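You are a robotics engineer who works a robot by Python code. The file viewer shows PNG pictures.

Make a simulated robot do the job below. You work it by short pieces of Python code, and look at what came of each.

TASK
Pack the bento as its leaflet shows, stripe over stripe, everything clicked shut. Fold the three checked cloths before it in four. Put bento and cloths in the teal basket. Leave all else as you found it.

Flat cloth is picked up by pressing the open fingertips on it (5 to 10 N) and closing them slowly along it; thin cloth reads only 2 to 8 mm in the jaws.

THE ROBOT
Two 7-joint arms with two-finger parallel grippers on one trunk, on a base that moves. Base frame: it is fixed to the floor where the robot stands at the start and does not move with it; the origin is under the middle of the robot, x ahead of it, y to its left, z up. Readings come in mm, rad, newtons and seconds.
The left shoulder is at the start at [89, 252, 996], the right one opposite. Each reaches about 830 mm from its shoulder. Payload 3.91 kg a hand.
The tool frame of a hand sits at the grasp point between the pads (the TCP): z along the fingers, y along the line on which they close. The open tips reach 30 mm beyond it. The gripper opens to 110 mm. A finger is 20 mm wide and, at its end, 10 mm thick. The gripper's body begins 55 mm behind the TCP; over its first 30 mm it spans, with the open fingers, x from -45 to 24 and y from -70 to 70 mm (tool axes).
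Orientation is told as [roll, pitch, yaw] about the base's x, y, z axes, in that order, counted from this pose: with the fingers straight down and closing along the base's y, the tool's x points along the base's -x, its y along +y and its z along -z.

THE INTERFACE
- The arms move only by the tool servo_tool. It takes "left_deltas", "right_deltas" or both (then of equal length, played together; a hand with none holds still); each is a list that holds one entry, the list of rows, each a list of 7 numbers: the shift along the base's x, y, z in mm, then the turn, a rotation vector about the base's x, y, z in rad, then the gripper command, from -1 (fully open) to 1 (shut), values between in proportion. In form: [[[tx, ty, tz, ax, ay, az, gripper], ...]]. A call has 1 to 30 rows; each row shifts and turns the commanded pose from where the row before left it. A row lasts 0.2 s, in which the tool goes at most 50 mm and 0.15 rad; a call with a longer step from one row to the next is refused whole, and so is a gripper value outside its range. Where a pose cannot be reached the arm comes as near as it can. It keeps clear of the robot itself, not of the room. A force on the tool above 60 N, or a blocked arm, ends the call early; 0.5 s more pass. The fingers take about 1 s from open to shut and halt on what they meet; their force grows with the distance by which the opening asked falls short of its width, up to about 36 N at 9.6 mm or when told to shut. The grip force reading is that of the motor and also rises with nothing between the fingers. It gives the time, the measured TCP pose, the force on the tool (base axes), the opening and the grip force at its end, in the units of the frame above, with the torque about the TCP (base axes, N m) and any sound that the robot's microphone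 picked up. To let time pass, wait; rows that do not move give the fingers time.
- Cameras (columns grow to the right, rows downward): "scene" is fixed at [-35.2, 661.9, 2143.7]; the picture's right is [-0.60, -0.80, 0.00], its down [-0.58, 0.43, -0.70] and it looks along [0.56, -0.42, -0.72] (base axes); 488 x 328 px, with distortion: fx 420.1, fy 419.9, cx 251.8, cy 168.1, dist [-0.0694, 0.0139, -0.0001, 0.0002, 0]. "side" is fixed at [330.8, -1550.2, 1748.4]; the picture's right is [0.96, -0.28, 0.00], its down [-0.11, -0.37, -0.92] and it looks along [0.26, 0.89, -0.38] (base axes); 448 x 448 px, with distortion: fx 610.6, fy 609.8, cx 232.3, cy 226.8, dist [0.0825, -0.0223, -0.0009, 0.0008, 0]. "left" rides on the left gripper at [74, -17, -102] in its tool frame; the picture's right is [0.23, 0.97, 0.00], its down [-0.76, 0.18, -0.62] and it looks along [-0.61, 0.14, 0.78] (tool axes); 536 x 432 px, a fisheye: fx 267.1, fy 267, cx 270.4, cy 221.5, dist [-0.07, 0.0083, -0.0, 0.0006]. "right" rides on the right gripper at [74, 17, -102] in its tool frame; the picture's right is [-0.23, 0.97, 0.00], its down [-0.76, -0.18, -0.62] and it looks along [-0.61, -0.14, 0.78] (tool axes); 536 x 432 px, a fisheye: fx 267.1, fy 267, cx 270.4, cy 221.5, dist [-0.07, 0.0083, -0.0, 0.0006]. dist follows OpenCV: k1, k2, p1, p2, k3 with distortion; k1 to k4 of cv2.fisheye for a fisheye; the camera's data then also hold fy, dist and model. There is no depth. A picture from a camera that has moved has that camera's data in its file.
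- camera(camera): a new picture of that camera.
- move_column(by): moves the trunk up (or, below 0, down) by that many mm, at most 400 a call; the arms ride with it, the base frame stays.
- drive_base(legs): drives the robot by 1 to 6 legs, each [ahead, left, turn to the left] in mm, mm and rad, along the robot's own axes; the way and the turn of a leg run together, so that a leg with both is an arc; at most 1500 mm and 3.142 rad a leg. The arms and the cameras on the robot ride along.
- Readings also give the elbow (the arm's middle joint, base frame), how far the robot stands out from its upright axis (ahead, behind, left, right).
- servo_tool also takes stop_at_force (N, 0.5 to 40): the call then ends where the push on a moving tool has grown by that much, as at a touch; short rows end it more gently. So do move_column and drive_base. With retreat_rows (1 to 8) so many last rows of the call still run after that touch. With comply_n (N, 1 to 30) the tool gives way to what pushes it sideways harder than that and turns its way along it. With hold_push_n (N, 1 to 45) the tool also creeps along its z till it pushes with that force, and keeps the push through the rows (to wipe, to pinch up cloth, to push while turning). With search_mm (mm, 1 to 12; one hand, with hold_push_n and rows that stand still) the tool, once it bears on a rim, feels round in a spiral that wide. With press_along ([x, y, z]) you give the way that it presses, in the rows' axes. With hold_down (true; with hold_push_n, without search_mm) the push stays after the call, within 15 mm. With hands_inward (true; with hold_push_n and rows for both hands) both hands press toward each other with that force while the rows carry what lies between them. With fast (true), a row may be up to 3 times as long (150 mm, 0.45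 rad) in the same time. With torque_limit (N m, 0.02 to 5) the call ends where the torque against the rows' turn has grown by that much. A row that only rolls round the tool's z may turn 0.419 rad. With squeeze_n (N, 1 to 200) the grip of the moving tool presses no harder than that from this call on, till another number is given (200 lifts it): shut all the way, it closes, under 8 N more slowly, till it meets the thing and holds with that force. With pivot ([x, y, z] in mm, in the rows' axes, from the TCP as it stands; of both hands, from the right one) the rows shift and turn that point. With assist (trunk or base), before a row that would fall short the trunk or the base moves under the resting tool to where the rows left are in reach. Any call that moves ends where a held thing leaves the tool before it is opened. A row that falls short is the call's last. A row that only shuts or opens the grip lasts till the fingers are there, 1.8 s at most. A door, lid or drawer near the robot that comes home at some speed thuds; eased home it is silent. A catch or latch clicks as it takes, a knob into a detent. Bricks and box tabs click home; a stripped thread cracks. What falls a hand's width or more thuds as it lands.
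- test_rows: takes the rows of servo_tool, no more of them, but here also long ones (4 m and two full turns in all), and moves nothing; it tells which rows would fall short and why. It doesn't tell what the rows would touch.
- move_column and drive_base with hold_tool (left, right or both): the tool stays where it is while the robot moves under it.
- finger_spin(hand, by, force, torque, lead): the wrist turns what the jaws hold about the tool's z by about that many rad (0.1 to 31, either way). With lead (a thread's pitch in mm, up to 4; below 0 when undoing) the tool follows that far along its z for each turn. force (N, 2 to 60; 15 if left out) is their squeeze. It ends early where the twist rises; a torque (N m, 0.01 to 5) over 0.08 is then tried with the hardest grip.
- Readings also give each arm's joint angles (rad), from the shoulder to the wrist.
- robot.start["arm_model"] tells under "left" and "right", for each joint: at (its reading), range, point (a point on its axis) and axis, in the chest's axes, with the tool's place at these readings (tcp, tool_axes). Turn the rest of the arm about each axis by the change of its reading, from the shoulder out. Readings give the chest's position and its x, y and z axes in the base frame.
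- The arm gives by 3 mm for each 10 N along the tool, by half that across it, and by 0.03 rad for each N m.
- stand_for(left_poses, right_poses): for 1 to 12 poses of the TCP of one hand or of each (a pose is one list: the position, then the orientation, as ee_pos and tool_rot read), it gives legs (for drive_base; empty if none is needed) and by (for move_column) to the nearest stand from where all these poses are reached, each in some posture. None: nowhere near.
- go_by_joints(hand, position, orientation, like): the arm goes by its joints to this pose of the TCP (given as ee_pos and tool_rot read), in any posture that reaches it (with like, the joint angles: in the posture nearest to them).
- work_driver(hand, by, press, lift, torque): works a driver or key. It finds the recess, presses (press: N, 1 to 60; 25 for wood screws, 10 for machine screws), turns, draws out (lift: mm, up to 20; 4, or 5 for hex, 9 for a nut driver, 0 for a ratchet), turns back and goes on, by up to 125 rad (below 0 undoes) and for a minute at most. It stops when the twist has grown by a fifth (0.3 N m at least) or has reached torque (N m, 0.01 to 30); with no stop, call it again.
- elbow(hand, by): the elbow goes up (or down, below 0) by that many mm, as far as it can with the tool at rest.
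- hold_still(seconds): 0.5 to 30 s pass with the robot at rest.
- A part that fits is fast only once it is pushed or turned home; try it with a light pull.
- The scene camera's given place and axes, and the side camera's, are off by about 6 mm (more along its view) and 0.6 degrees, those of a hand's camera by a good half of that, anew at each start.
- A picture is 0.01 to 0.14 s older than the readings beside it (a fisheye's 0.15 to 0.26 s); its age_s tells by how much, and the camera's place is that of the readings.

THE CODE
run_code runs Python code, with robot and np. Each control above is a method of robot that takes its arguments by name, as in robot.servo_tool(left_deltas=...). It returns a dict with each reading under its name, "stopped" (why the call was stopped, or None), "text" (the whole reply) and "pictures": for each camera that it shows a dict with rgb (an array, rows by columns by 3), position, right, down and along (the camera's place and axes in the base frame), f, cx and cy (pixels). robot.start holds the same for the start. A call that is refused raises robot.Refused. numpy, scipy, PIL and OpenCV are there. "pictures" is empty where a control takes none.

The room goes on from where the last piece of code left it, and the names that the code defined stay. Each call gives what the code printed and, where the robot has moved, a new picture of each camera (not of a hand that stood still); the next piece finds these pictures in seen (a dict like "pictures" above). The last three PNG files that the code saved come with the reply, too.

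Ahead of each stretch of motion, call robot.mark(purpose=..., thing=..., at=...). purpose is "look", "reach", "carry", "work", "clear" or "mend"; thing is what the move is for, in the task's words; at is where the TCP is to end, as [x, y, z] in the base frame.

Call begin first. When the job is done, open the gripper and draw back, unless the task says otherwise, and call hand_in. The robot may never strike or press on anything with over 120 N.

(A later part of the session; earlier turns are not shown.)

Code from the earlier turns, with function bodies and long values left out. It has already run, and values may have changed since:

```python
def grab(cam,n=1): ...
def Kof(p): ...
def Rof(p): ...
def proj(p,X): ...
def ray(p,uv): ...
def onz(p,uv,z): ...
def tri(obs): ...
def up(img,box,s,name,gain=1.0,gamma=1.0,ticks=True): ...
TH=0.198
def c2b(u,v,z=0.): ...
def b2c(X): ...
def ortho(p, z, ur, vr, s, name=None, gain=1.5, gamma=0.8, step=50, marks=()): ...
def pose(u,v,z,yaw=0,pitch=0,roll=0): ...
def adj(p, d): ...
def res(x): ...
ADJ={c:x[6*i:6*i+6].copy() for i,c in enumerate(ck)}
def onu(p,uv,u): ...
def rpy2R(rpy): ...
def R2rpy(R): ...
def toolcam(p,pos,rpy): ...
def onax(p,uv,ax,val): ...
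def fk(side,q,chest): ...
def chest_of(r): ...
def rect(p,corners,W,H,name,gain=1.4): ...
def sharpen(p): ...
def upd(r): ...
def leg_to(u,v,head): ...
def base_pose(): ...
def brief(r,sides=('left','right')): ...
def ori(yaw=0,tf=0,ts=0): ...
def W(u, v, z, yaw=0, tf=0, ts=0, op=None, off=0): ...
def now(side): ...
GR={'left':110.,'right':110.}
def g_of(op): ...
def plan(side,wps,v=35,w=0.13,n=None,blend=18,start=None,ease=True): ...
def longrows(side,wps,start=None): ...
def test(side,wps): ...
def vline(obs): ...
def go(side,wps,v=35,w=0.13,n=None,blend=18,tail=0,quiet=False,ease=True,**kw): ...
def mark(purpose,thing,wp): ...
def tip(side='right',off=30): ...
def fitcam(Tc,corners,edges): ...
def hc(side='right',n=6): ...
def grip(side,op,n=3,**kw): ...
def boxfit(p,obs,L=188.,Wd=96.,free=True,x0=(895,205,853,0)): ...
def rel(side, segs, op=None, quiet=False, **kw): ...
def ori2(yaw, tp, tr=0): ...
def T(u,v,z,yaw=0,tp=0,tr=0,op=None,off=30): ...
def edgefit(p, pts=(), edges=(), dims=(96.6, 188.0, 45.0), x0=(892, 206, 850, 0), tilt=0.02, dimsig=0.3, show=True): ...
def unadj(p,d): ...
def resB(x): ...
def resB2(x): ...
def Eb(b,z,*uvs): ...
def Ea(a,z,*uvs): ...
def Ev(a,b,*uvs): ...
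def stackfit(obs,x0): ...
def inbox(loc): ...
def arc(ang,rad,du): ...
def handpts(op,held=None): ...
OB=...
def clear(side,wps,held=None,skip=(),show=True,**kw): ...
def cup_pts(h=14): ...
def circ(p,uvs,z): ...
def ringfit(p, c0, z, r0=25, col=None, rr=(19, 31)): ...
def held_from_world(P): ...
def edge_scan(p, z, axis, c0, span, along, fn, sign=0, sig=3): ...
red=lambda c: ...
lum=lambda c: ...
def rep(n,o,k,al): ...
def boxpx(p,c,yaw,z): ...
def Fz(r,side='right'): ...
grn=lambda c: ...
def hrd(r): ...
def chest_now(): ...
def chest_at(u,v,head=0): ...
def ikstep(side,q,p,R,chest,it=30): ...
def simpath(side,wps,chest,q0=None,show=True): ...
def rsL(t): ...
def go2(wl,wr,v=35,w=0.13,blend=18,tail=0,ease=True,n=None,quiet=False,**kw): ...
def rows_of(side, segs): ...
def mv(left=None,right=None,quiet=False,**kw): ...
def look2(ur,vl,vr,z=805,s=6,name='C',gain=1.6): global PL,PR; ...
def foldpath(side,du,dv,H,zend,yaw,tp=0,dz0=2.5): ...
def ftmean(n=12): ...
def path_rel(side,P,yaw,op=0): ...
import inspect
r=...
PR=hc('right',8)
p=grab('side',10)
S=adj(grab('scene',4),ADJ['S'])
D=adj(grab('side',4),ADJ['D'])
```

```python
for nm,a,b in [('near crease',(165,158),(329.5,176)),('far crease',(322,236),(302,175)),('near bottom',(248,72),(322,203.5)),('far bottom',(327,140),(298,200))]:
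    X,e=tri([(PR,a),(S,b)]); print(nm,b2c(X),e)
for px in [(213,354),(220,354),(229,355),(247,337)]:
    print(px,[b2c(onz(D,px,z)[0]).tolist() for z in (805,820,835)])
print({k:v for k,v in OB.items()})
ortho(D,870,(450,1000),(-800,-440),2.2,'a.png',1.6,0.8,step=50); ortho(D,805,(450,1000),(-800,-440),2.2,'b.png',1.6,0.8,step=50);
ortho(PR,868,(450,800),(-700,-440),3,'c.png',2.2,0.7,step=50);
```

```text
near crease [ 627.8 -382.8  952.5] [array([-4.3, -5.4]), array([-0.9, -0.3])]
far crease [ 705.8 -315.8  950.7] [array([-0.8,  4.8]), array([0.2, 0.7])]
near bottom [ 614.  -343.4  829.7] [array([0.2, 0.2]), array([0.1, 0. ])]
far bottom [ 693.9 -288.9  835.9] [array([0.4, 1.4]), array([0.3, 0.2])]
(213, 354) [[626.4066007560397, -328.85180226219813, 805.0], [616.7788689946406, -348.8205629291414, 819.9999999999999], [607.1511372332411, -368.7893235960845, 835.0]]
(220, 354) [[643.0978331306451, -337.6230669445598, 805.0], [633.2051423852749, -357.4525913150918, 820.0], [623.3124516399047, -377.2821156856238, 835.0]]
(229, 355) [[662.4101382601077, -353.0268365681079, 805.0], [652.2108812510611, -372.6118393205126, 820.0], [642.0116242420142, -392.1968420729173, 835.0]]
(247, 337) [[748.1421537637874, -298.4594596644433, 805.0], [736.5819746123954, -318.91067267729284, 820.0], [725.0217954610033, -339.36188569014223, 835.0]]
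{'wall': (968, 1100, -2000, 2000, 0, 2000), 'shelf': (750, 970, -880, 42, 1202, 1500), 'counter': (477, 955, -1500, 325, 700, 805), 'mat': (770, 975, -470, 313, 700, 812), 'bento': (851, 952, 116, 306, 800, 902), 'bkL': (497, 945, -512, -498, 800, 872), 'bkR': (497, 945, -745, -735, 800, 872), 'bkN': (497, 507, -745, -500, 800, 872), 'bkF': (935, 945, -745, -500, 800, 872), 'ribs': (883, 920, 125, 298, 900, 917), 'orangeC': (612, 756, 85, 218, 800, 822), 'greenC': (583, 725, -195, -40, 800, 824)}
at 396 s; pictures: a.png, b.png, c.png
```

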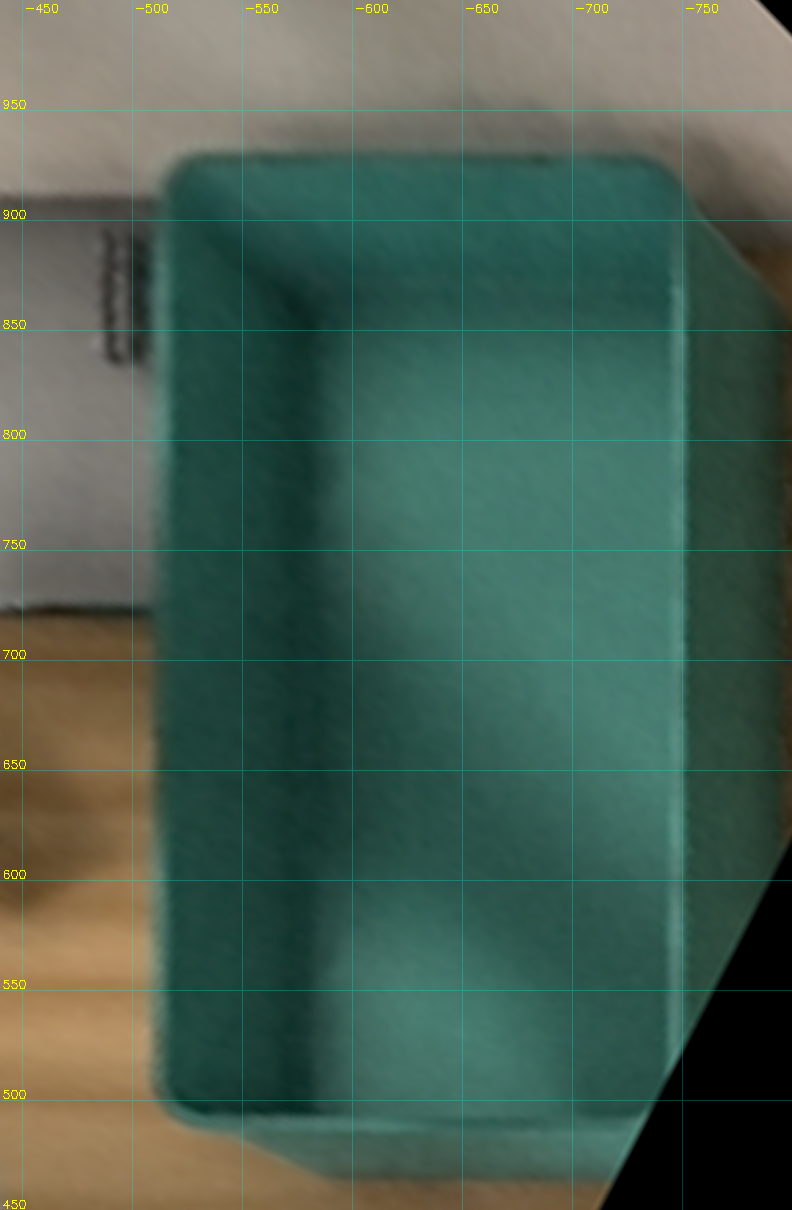

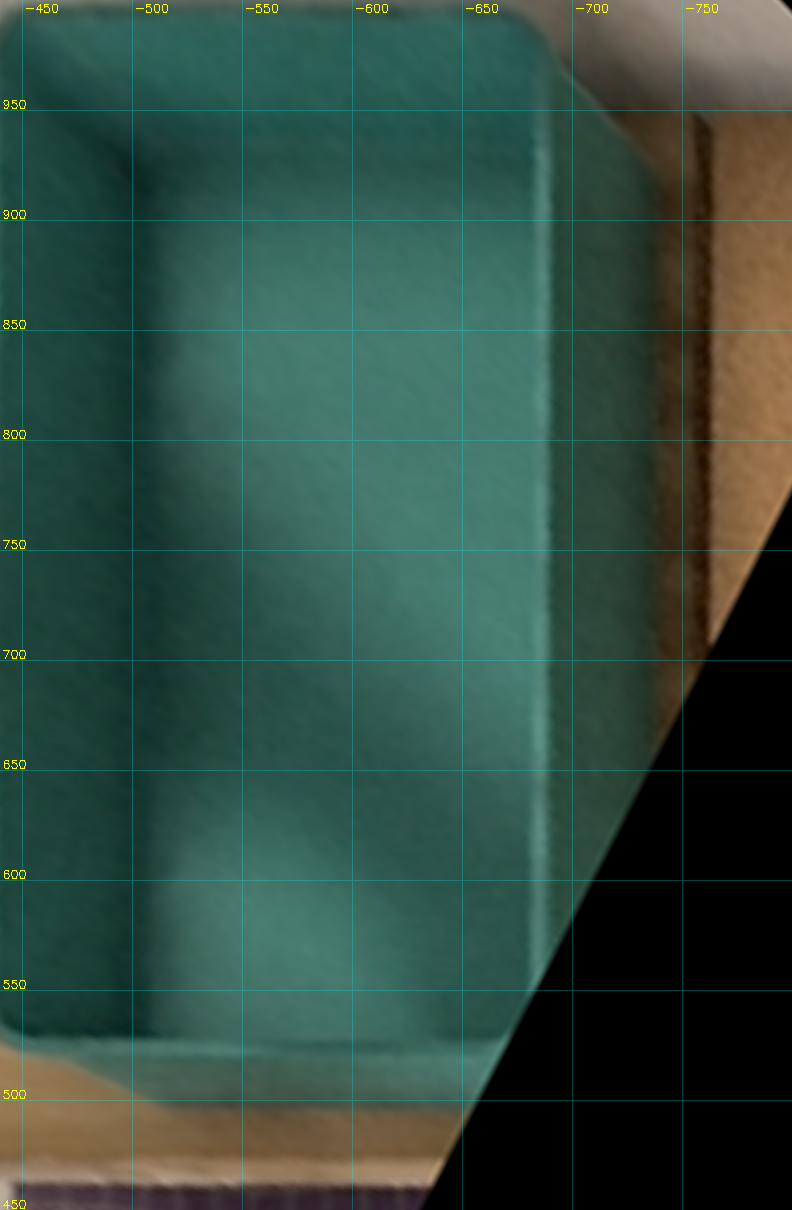

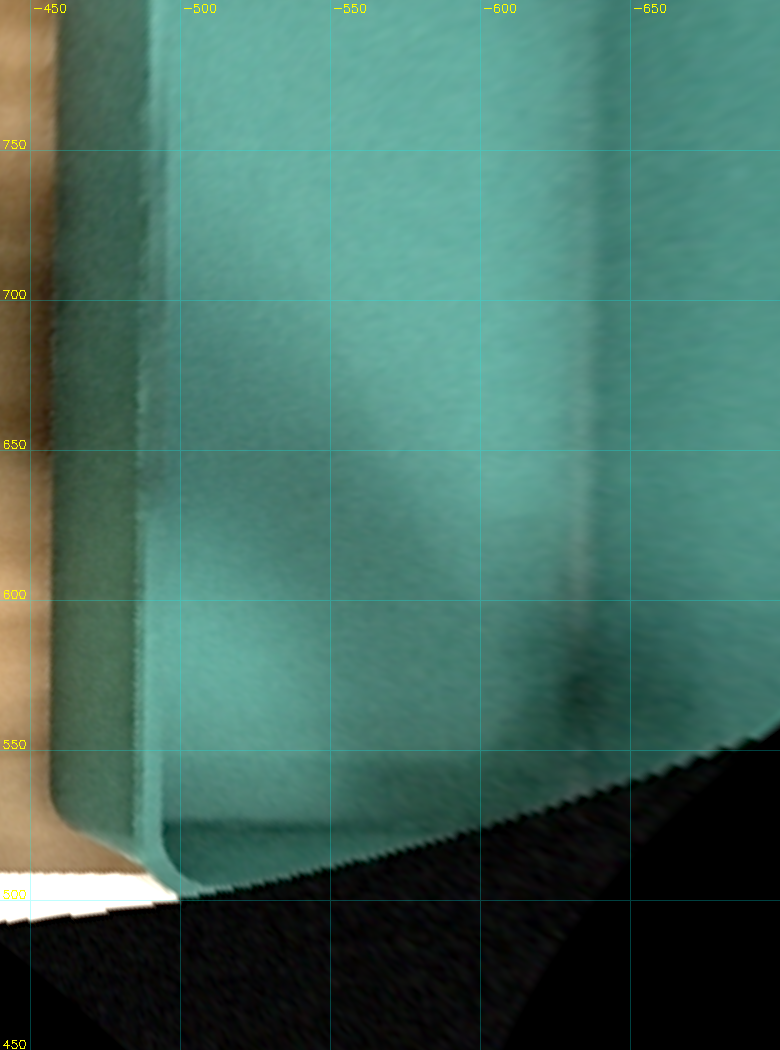

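```python
OB['bkL']=(495,944,-503,-496,800,858);OB['bkR']=(495,944,-739,-732,800,858);OB['bkN']=(494,501,-739,-496,800,858);OB['bkF']=(938,945,-739,-496,800,858)
wr=[T(650,-385,983,10,op=0),T(590,-550,990,42,op=0),T(572,-610,975,52,op=0),T(575,-610,935,52,op=0)]
lay=[T(590,-610,915,52,op=0),T(670,-610,888,52,op=0),T(740,-610,842,52,op=0),T(772,-610,821,52,op=0),T(785,-610,814,52,op=0)]
print(test('right',wr+lay)); clear('right',wr+lay)
mark('carry','grey checked cloth',lay[-1])
r=go('right',wr,v=28,w=0.1,blend=25,tail=2)
PR=hc('right',8); S=adj(grab('scene',6),ADJ['S']); D=adj(grab('side',6),ADJ['D'])
up(PR['rgb'],(140,50,380,270),4.5,'a.png',1.8,0.75); up(S['rgb'],(320,110,400,200),10,'b.png',1.5,0.8); up(D['rgb'],(190,320,340,448),7,'c.png',1.5,0.8)
```

```text
every row is in reach
clearance {'counter': 9.0}
t 399.5 stopped: None
  right uvz [ 574.7 -609.7  965. ] rpy_c [ 0.1  0.1 52. ] F_uvz [ 1.3  0.4 -3. ] T [-0.03, 0.21, 0.01] open 8.3 gf 32.0 q [2.47, 1.01, -1.41, 1.93, 1.86, -1.88, 0.07] elb [ 389.3 -835.  1054.9]
  | right joints allow a turn about the tool's z of: [2.967, -2.967] | stops so far: 1
at 400 s; pictures: scene, right, side, a.png, b.png, c.png
```

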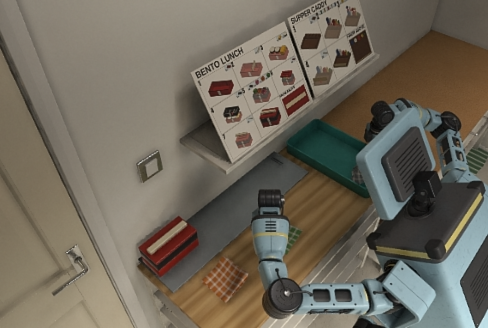

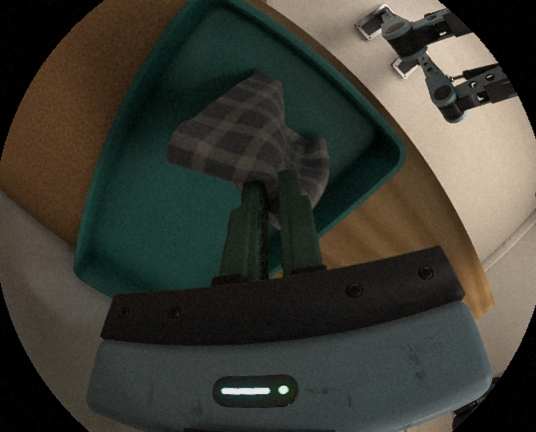

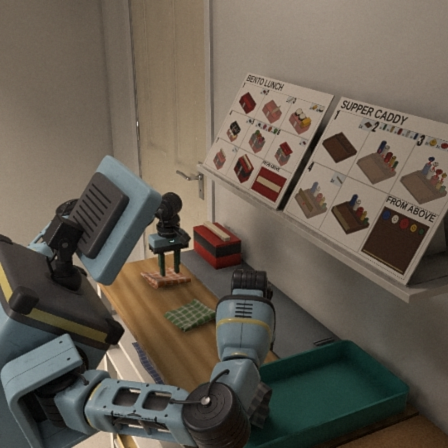

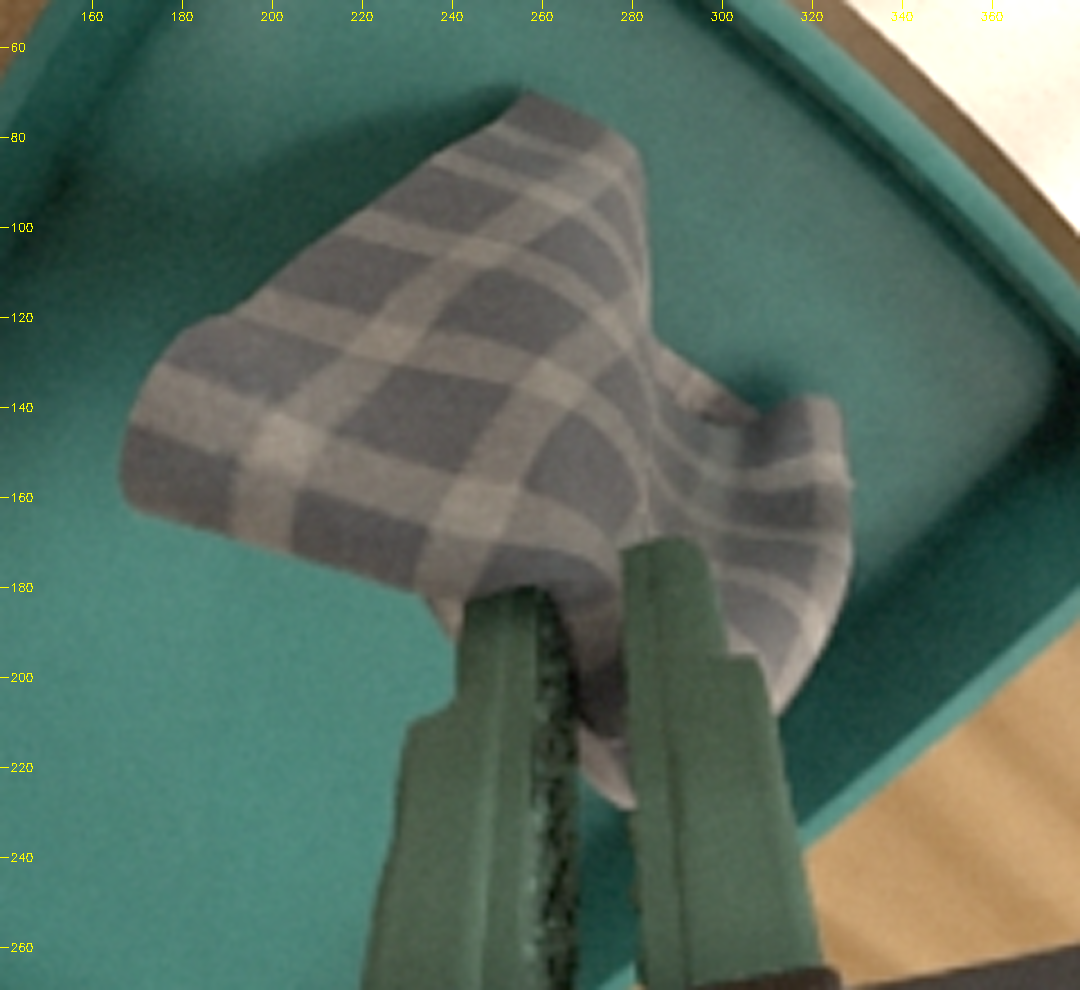

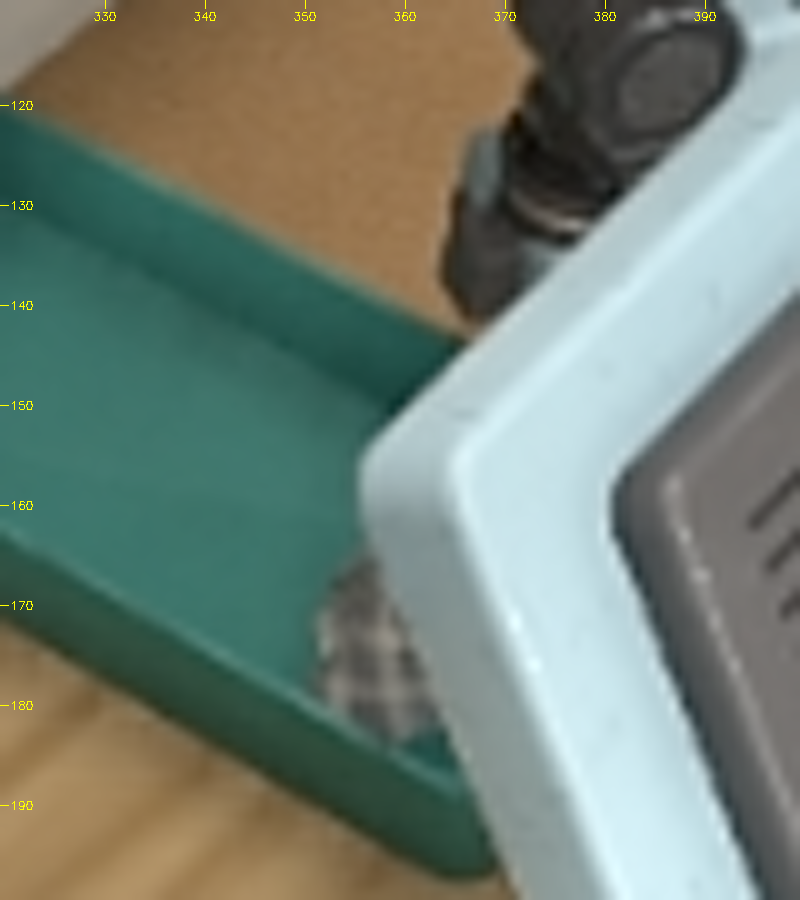

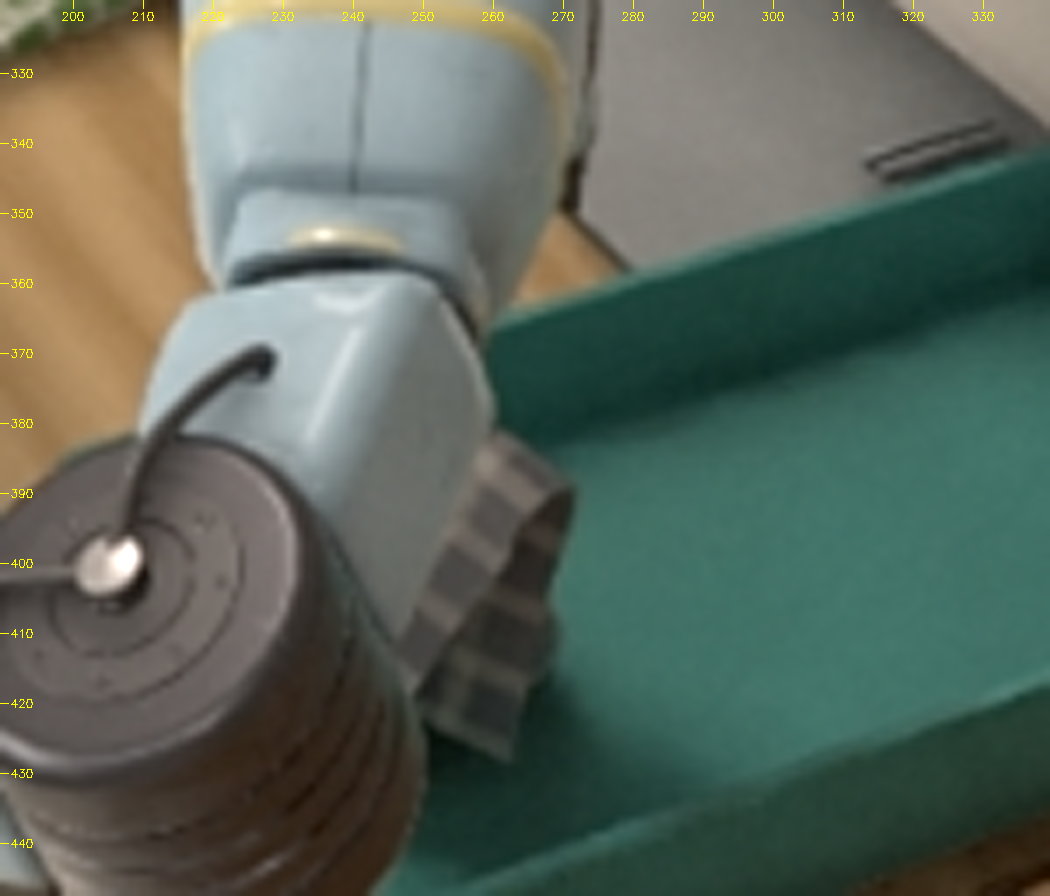

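```python
for nm,a,z in [('near crease',(168,160),952),('far crease',(280,229),950),('near bottom',(256,70),832),('far bottom',(324,138),834)]:
    print(nm,b2c(onz(PR,a,z)[0]))
print('lead bottom', [b2c(onz(D,(262.5,428),z)[0]).tolist() for z in (825,835,850)])
X,e=tri([(PR,(168,160)),(D,(271,389))]); print(b2c(X),e)
ortho(PR,856,(470,900),(-770,-460),2.5,'a.png',2.0,0.7,step=20);
```

```text
near crease [ 585.8 -667.4  952. ]
far crease [ 586.4 -595.   950. ]
near bottom [ 538.4 -655.9  832. ]
far bottom [ 548.8 -567.4  834. ]
lead bottom [[585.6908174028554, -659.6539243235075, 825.0], [579.5737439118996, -669.6777920382397, 835.0], [570.3981336754657, -684.7135936103382, 850.0]]
[ 599.7 -668.5  929.4] [array([ 0.3, -0.5]), array([ 0.1, -0.1])]
at 400 s; pictures: a.png
```

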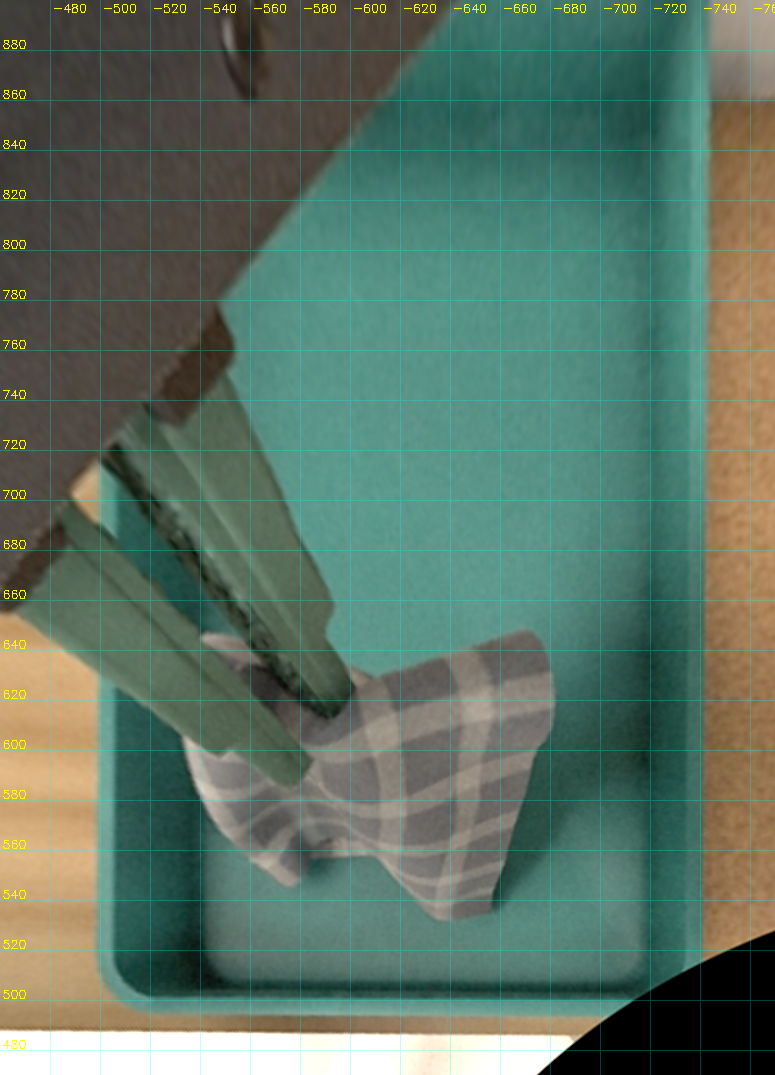

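```python
lay=[T(590,-611,915,53,op=0),T(670,-612,888,56,op=0),T(738,-612,842,58,op=0),T(768,-612,821,60,op=0),T(780,-612,814,60,op=0)]
r=go('right',lay,v=17,blend=10,tail=2)
PR=hc('right',6); ortho(PR,808,(640,860),(-740,-500),4,'a.png',2.0,0.7,step=20); up(PR['rgb'],(140,20,420,270),4,'b.png',1.8,0.75)
D=adj(grab('side',6),ADJ['D']); up(D['rgb'],(240,320,400,448),7,'c.png',1.5,0.8)
```

```text
t 403.7 stopped: None
  right uvz [ 779.7 -612.   844.2] rpy_c [-0.2  0.1 59.6] F_uvz [ 1.   0.2 -3.2] T [-0.01, 0.2, 0.02] open 8.3 gf 32.1 q [2.25, 0.56, -1.54, 1.03, 1.58, -1.64, -0.58] elb [ 491.6 -721.9 1013.2]
  | right joints allow a turn about the tool's z of: [3.491, -2.269] | stops so far: 1
at 404 s; pictures: scene, right, side, a.png, b.png, c.png
```

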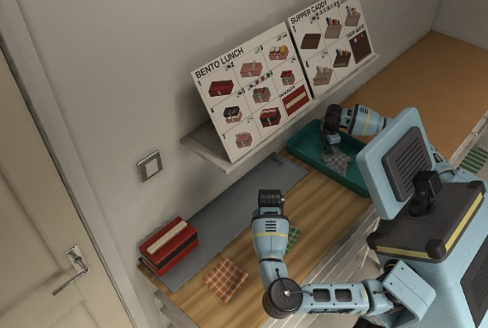

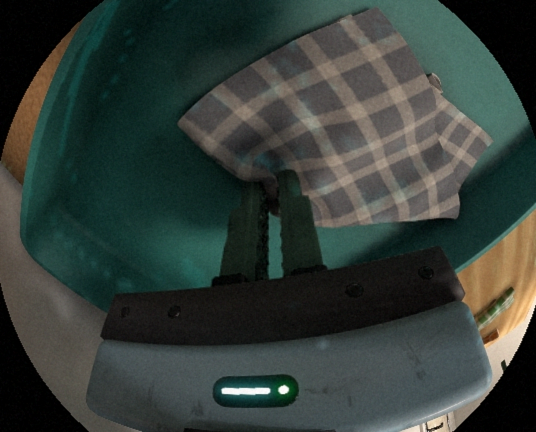

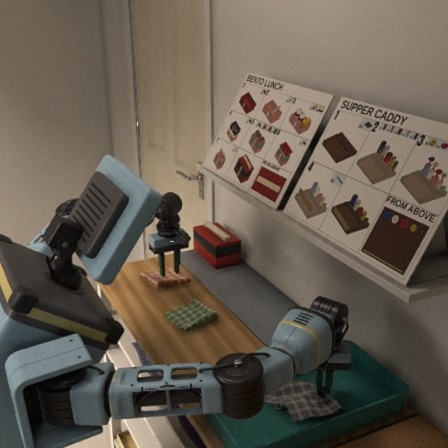

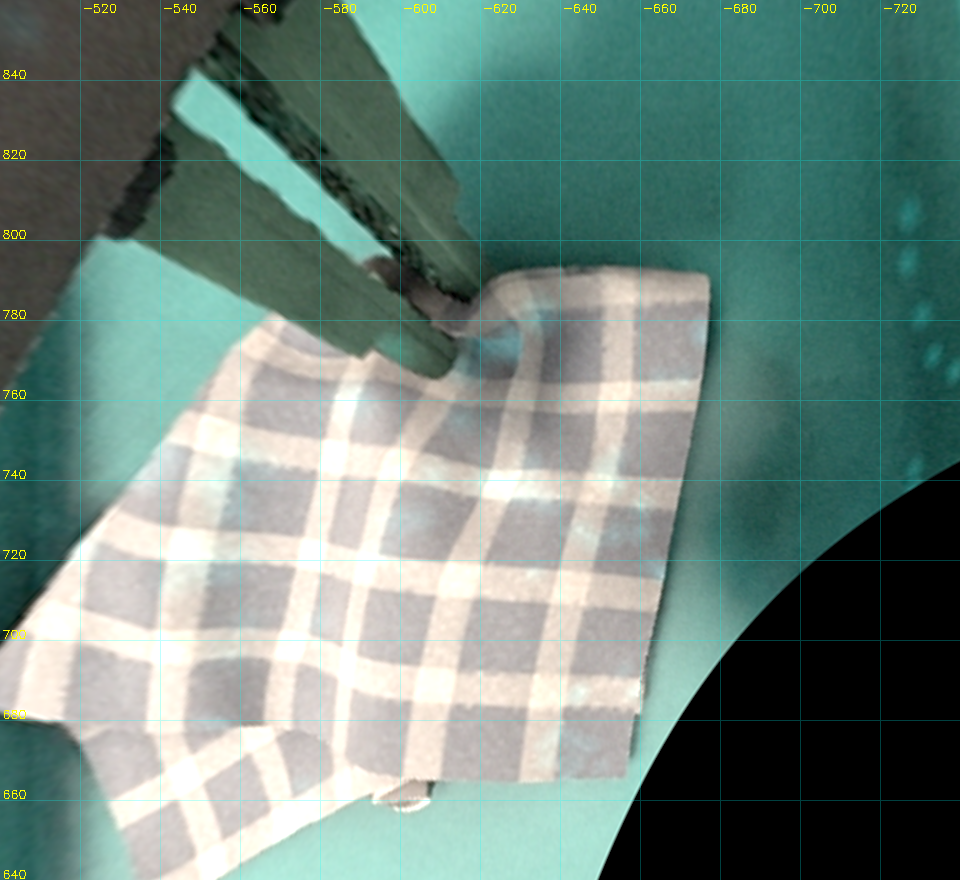

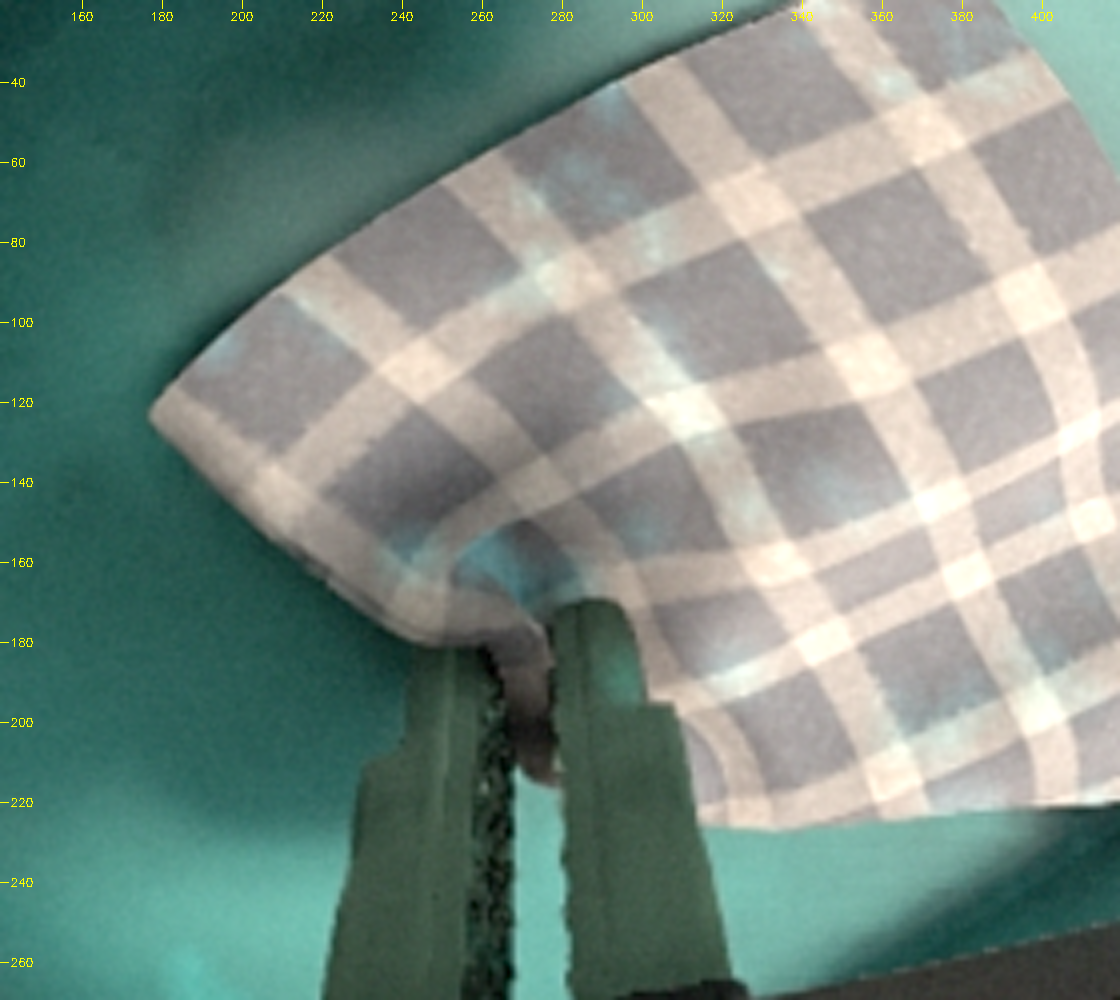

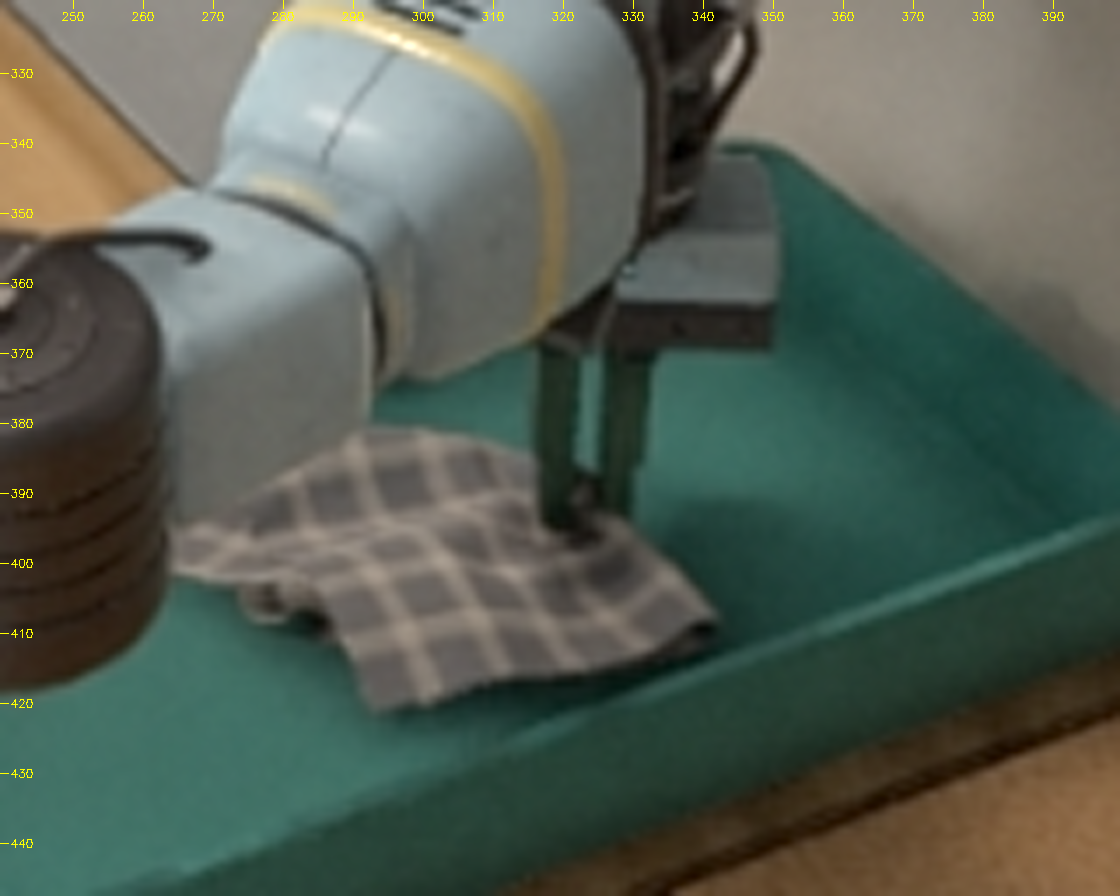

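```python
PR=hc('right',10); ortho(PR,808,(600,820),(-700,-470),4.5,'a.png',1.7,0.8,step=20); up(PR['rgb'],(340,0,520,240),5,'b.png',1.6,0.8)
S=adj(grab('scene',10),ADJ['S']); up(S['rgb'],(310,130,365,185),16,'c.png',1.8,0.8)
```

```text
at 404 s; pictures: a.png, b.png, c.png
```

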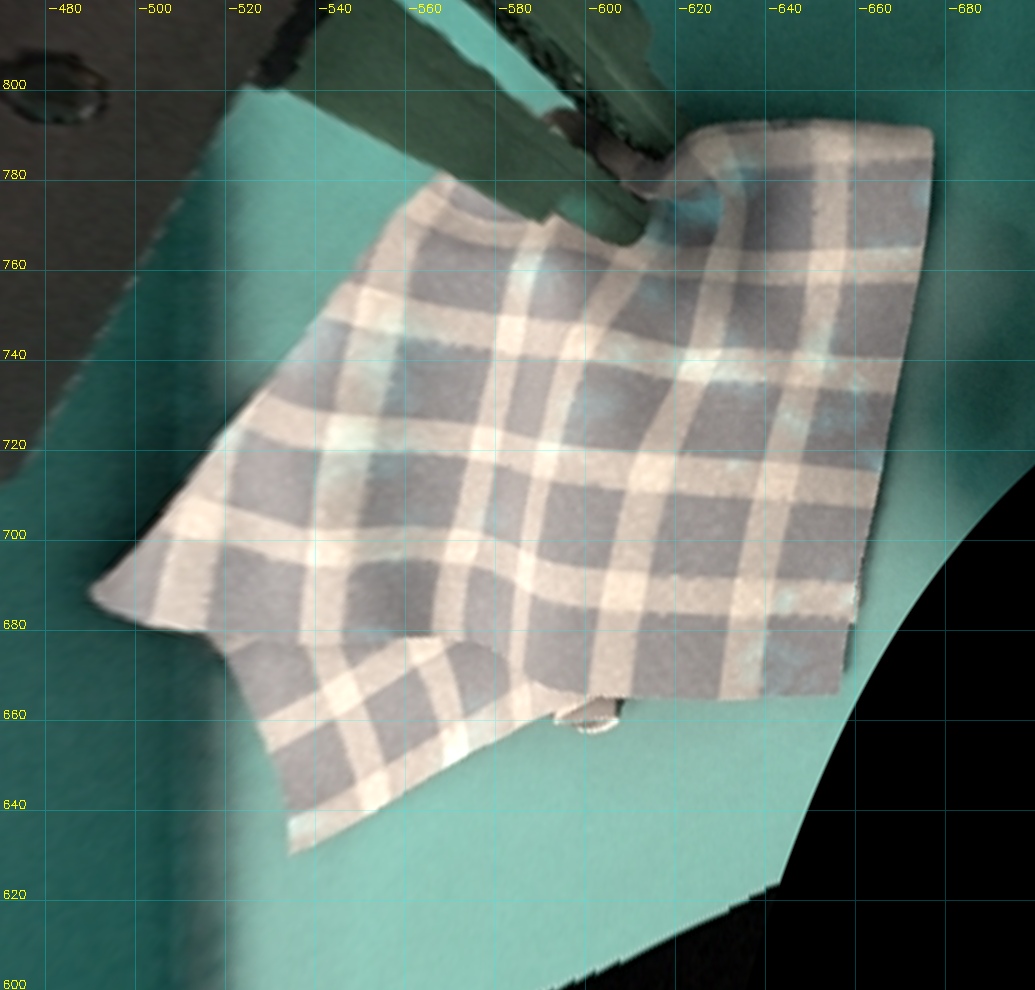

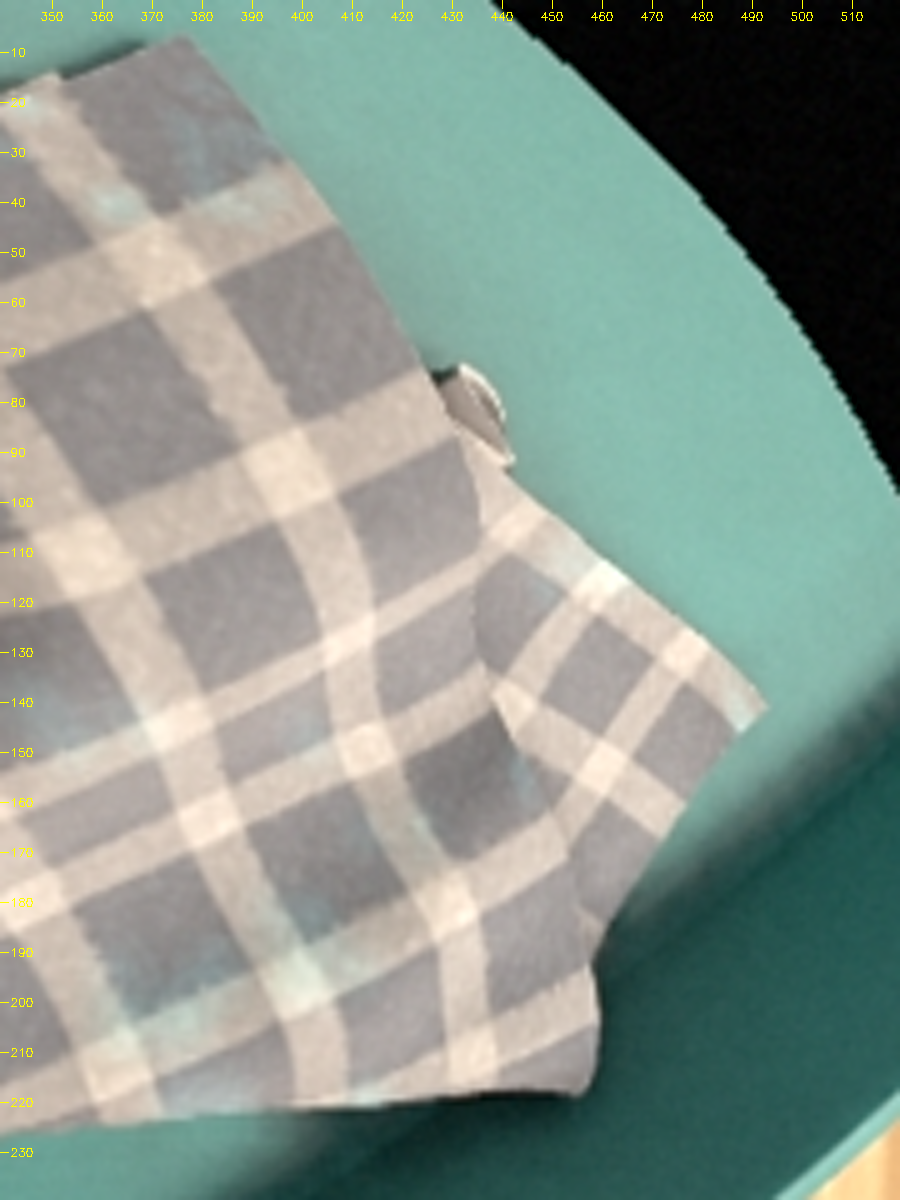

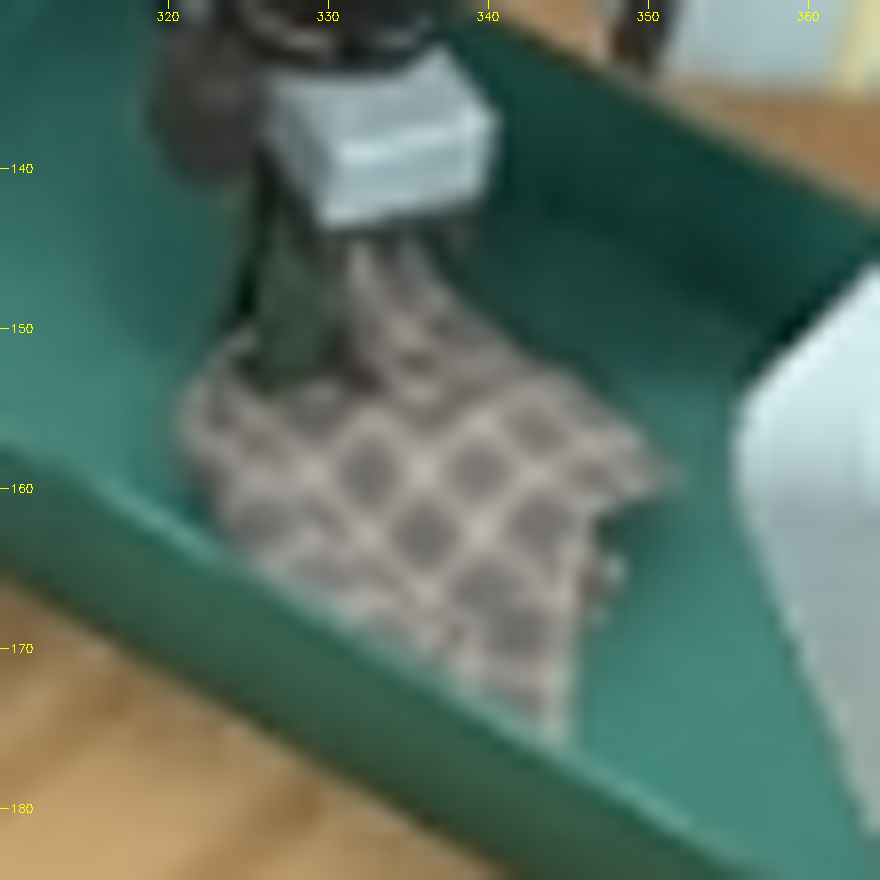

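```python
D=adj(grab('side',10),ADJ['D'])
X,e=tri([(PR,(377,7)),(D,(293,421.5)),(S,(351.5,159.5))]); print('A',b2c(X),e)
X,e=tri([(PR,(493,141)),(S,(344.5,176))]); print('B',b2c(X),e)
X,e=tri([(PR,(437,80)),(D,(277,407)),(S,(347.5,165))]); print('roll',b2c(X),e)
X,e=tri([(PR,(177,123)),(D,(342,409))]); print('crease end',b2c(X),e)
X,e=tri([(PR,(457,217)),(D,(291,381))]); print('apex',b2c(X),e)
up(D['rgb'],(255,370,355,435),12,'a.png',3.0,0.6)
```

```text
A [ 668.1 -657.4  811.6] [array([-2.5, -1.2]), array([ 0.2, -0.9]), array([0.2, 0.4])]
B [ 636.  -544.2  817.4] [array([ 0.7, -1.2]), array([-0.3, -0. ])]
roll [ 660.4 -606.8  817.6] [array([ 3.5, -3.2]), array([ 1.6, -0.6]), array([-0.2,  0.7])]
crease end [ 789.2 -676.8  812.7] [array([-1.1,  0.7]), array([-0.3,  0.1])]
apex [ 705.4 -584.1  868.3] [array([ -7.9, -17.8]), array([-0.7, -3.6])]
at 404 s; pictures: a.png
```

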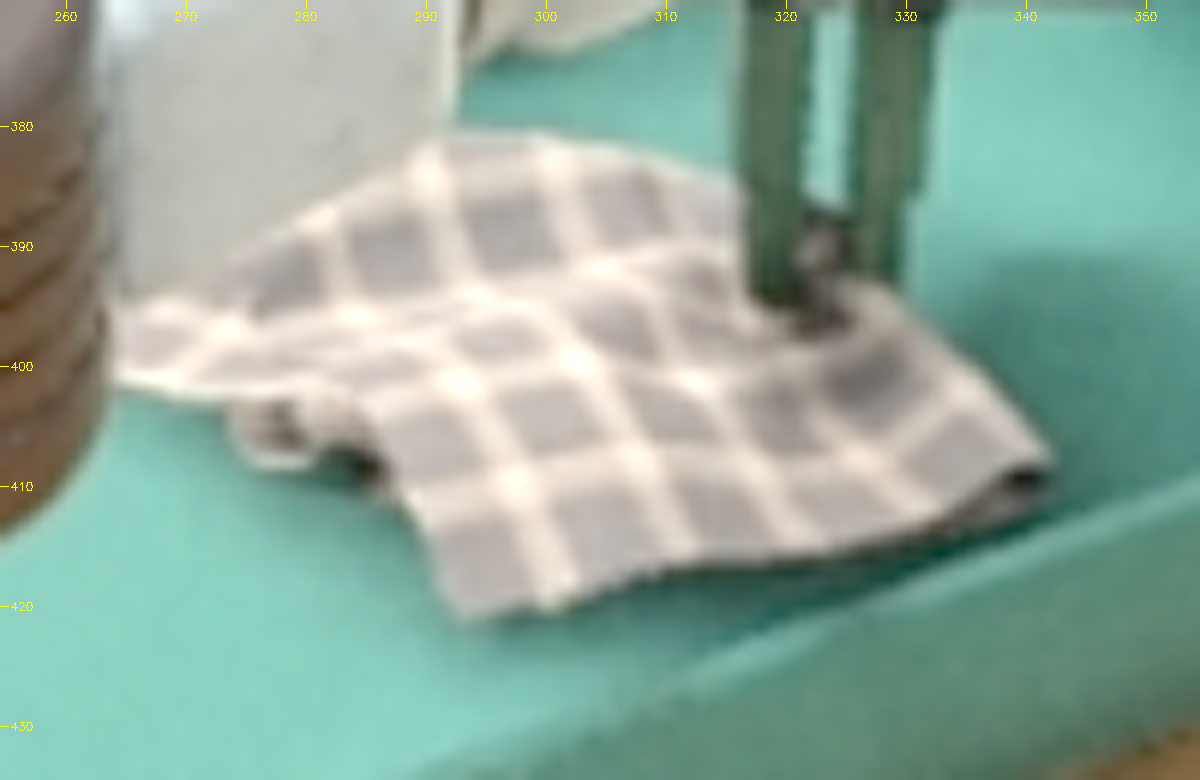

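```python
mark('mend','grey checked cloth',T(750,-615,885,80))
GR['right']=8
r=mv(right=[(1,-0.5,0,1,12),(10,-6,0,3,32),(1,0,14,1,32)])
r=go('right',[T(785,-618,860,68,op=32),T(745,-618,888,90,op=32)],v=25,blend=12)
leg=leg_to(108,-402,0); print(leg)
r=upd(robot.drive_base(legs=[leg])); print(r['stopped'],b2c([*base_pose()[:2],0]),base_pose()[2]-TH,tip('left'),tip('right'))
r=upd(robot.hold_still(seconds=0.5))
PR=hc('right',10); ortho(PR,812,(600,840),(-720,-470),4,'a.png',1.7,0.8,step=20); up(PR['rgb'],(230,120,536,400),3.5,'b.png',1.6,0.8)
D=adj(grab('side',10),ADJ['D']); up(D['rgb'],(245,365,355,435),10,'c.png',2.5,0.7)
```

```text
t 405.1 None []
   right tip [ 792.3 -618.1  828.7] F [ 1.   0.6 -3.7] T [-0.06, 0.19, 0.01] open 32.2 gf 0.1
t 406.8 stopped: None
  right uvz [ 744.6 -618.3  917.2] rpy_c [-0.4 -0.1 89.8] F_uvz [ 1.7  0.9 -5.2] T [-0.08, 0.28, 0.02] open 32.2 gf 0.0 q [2.36, 0.66, -1.5, 1.21, 1.63, -1.76, -1.01] elb [ 471.5 -751.2 1043.9]
  | right joints allow a turn about the tool's z of: [4.014, -1.92] | stops so far: 1
[-0.29347097883345374, -84.57965395113659, 0.0020000000000000018]
None [ 104.8 -398.2    0. ] 0.0030000000000000027 [ 629.  -103.1  910.4] [ 745.2 -701.7  886.9]
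at 409 s; pictures: scene, right, left, side, a.png, b.png, c.png
```

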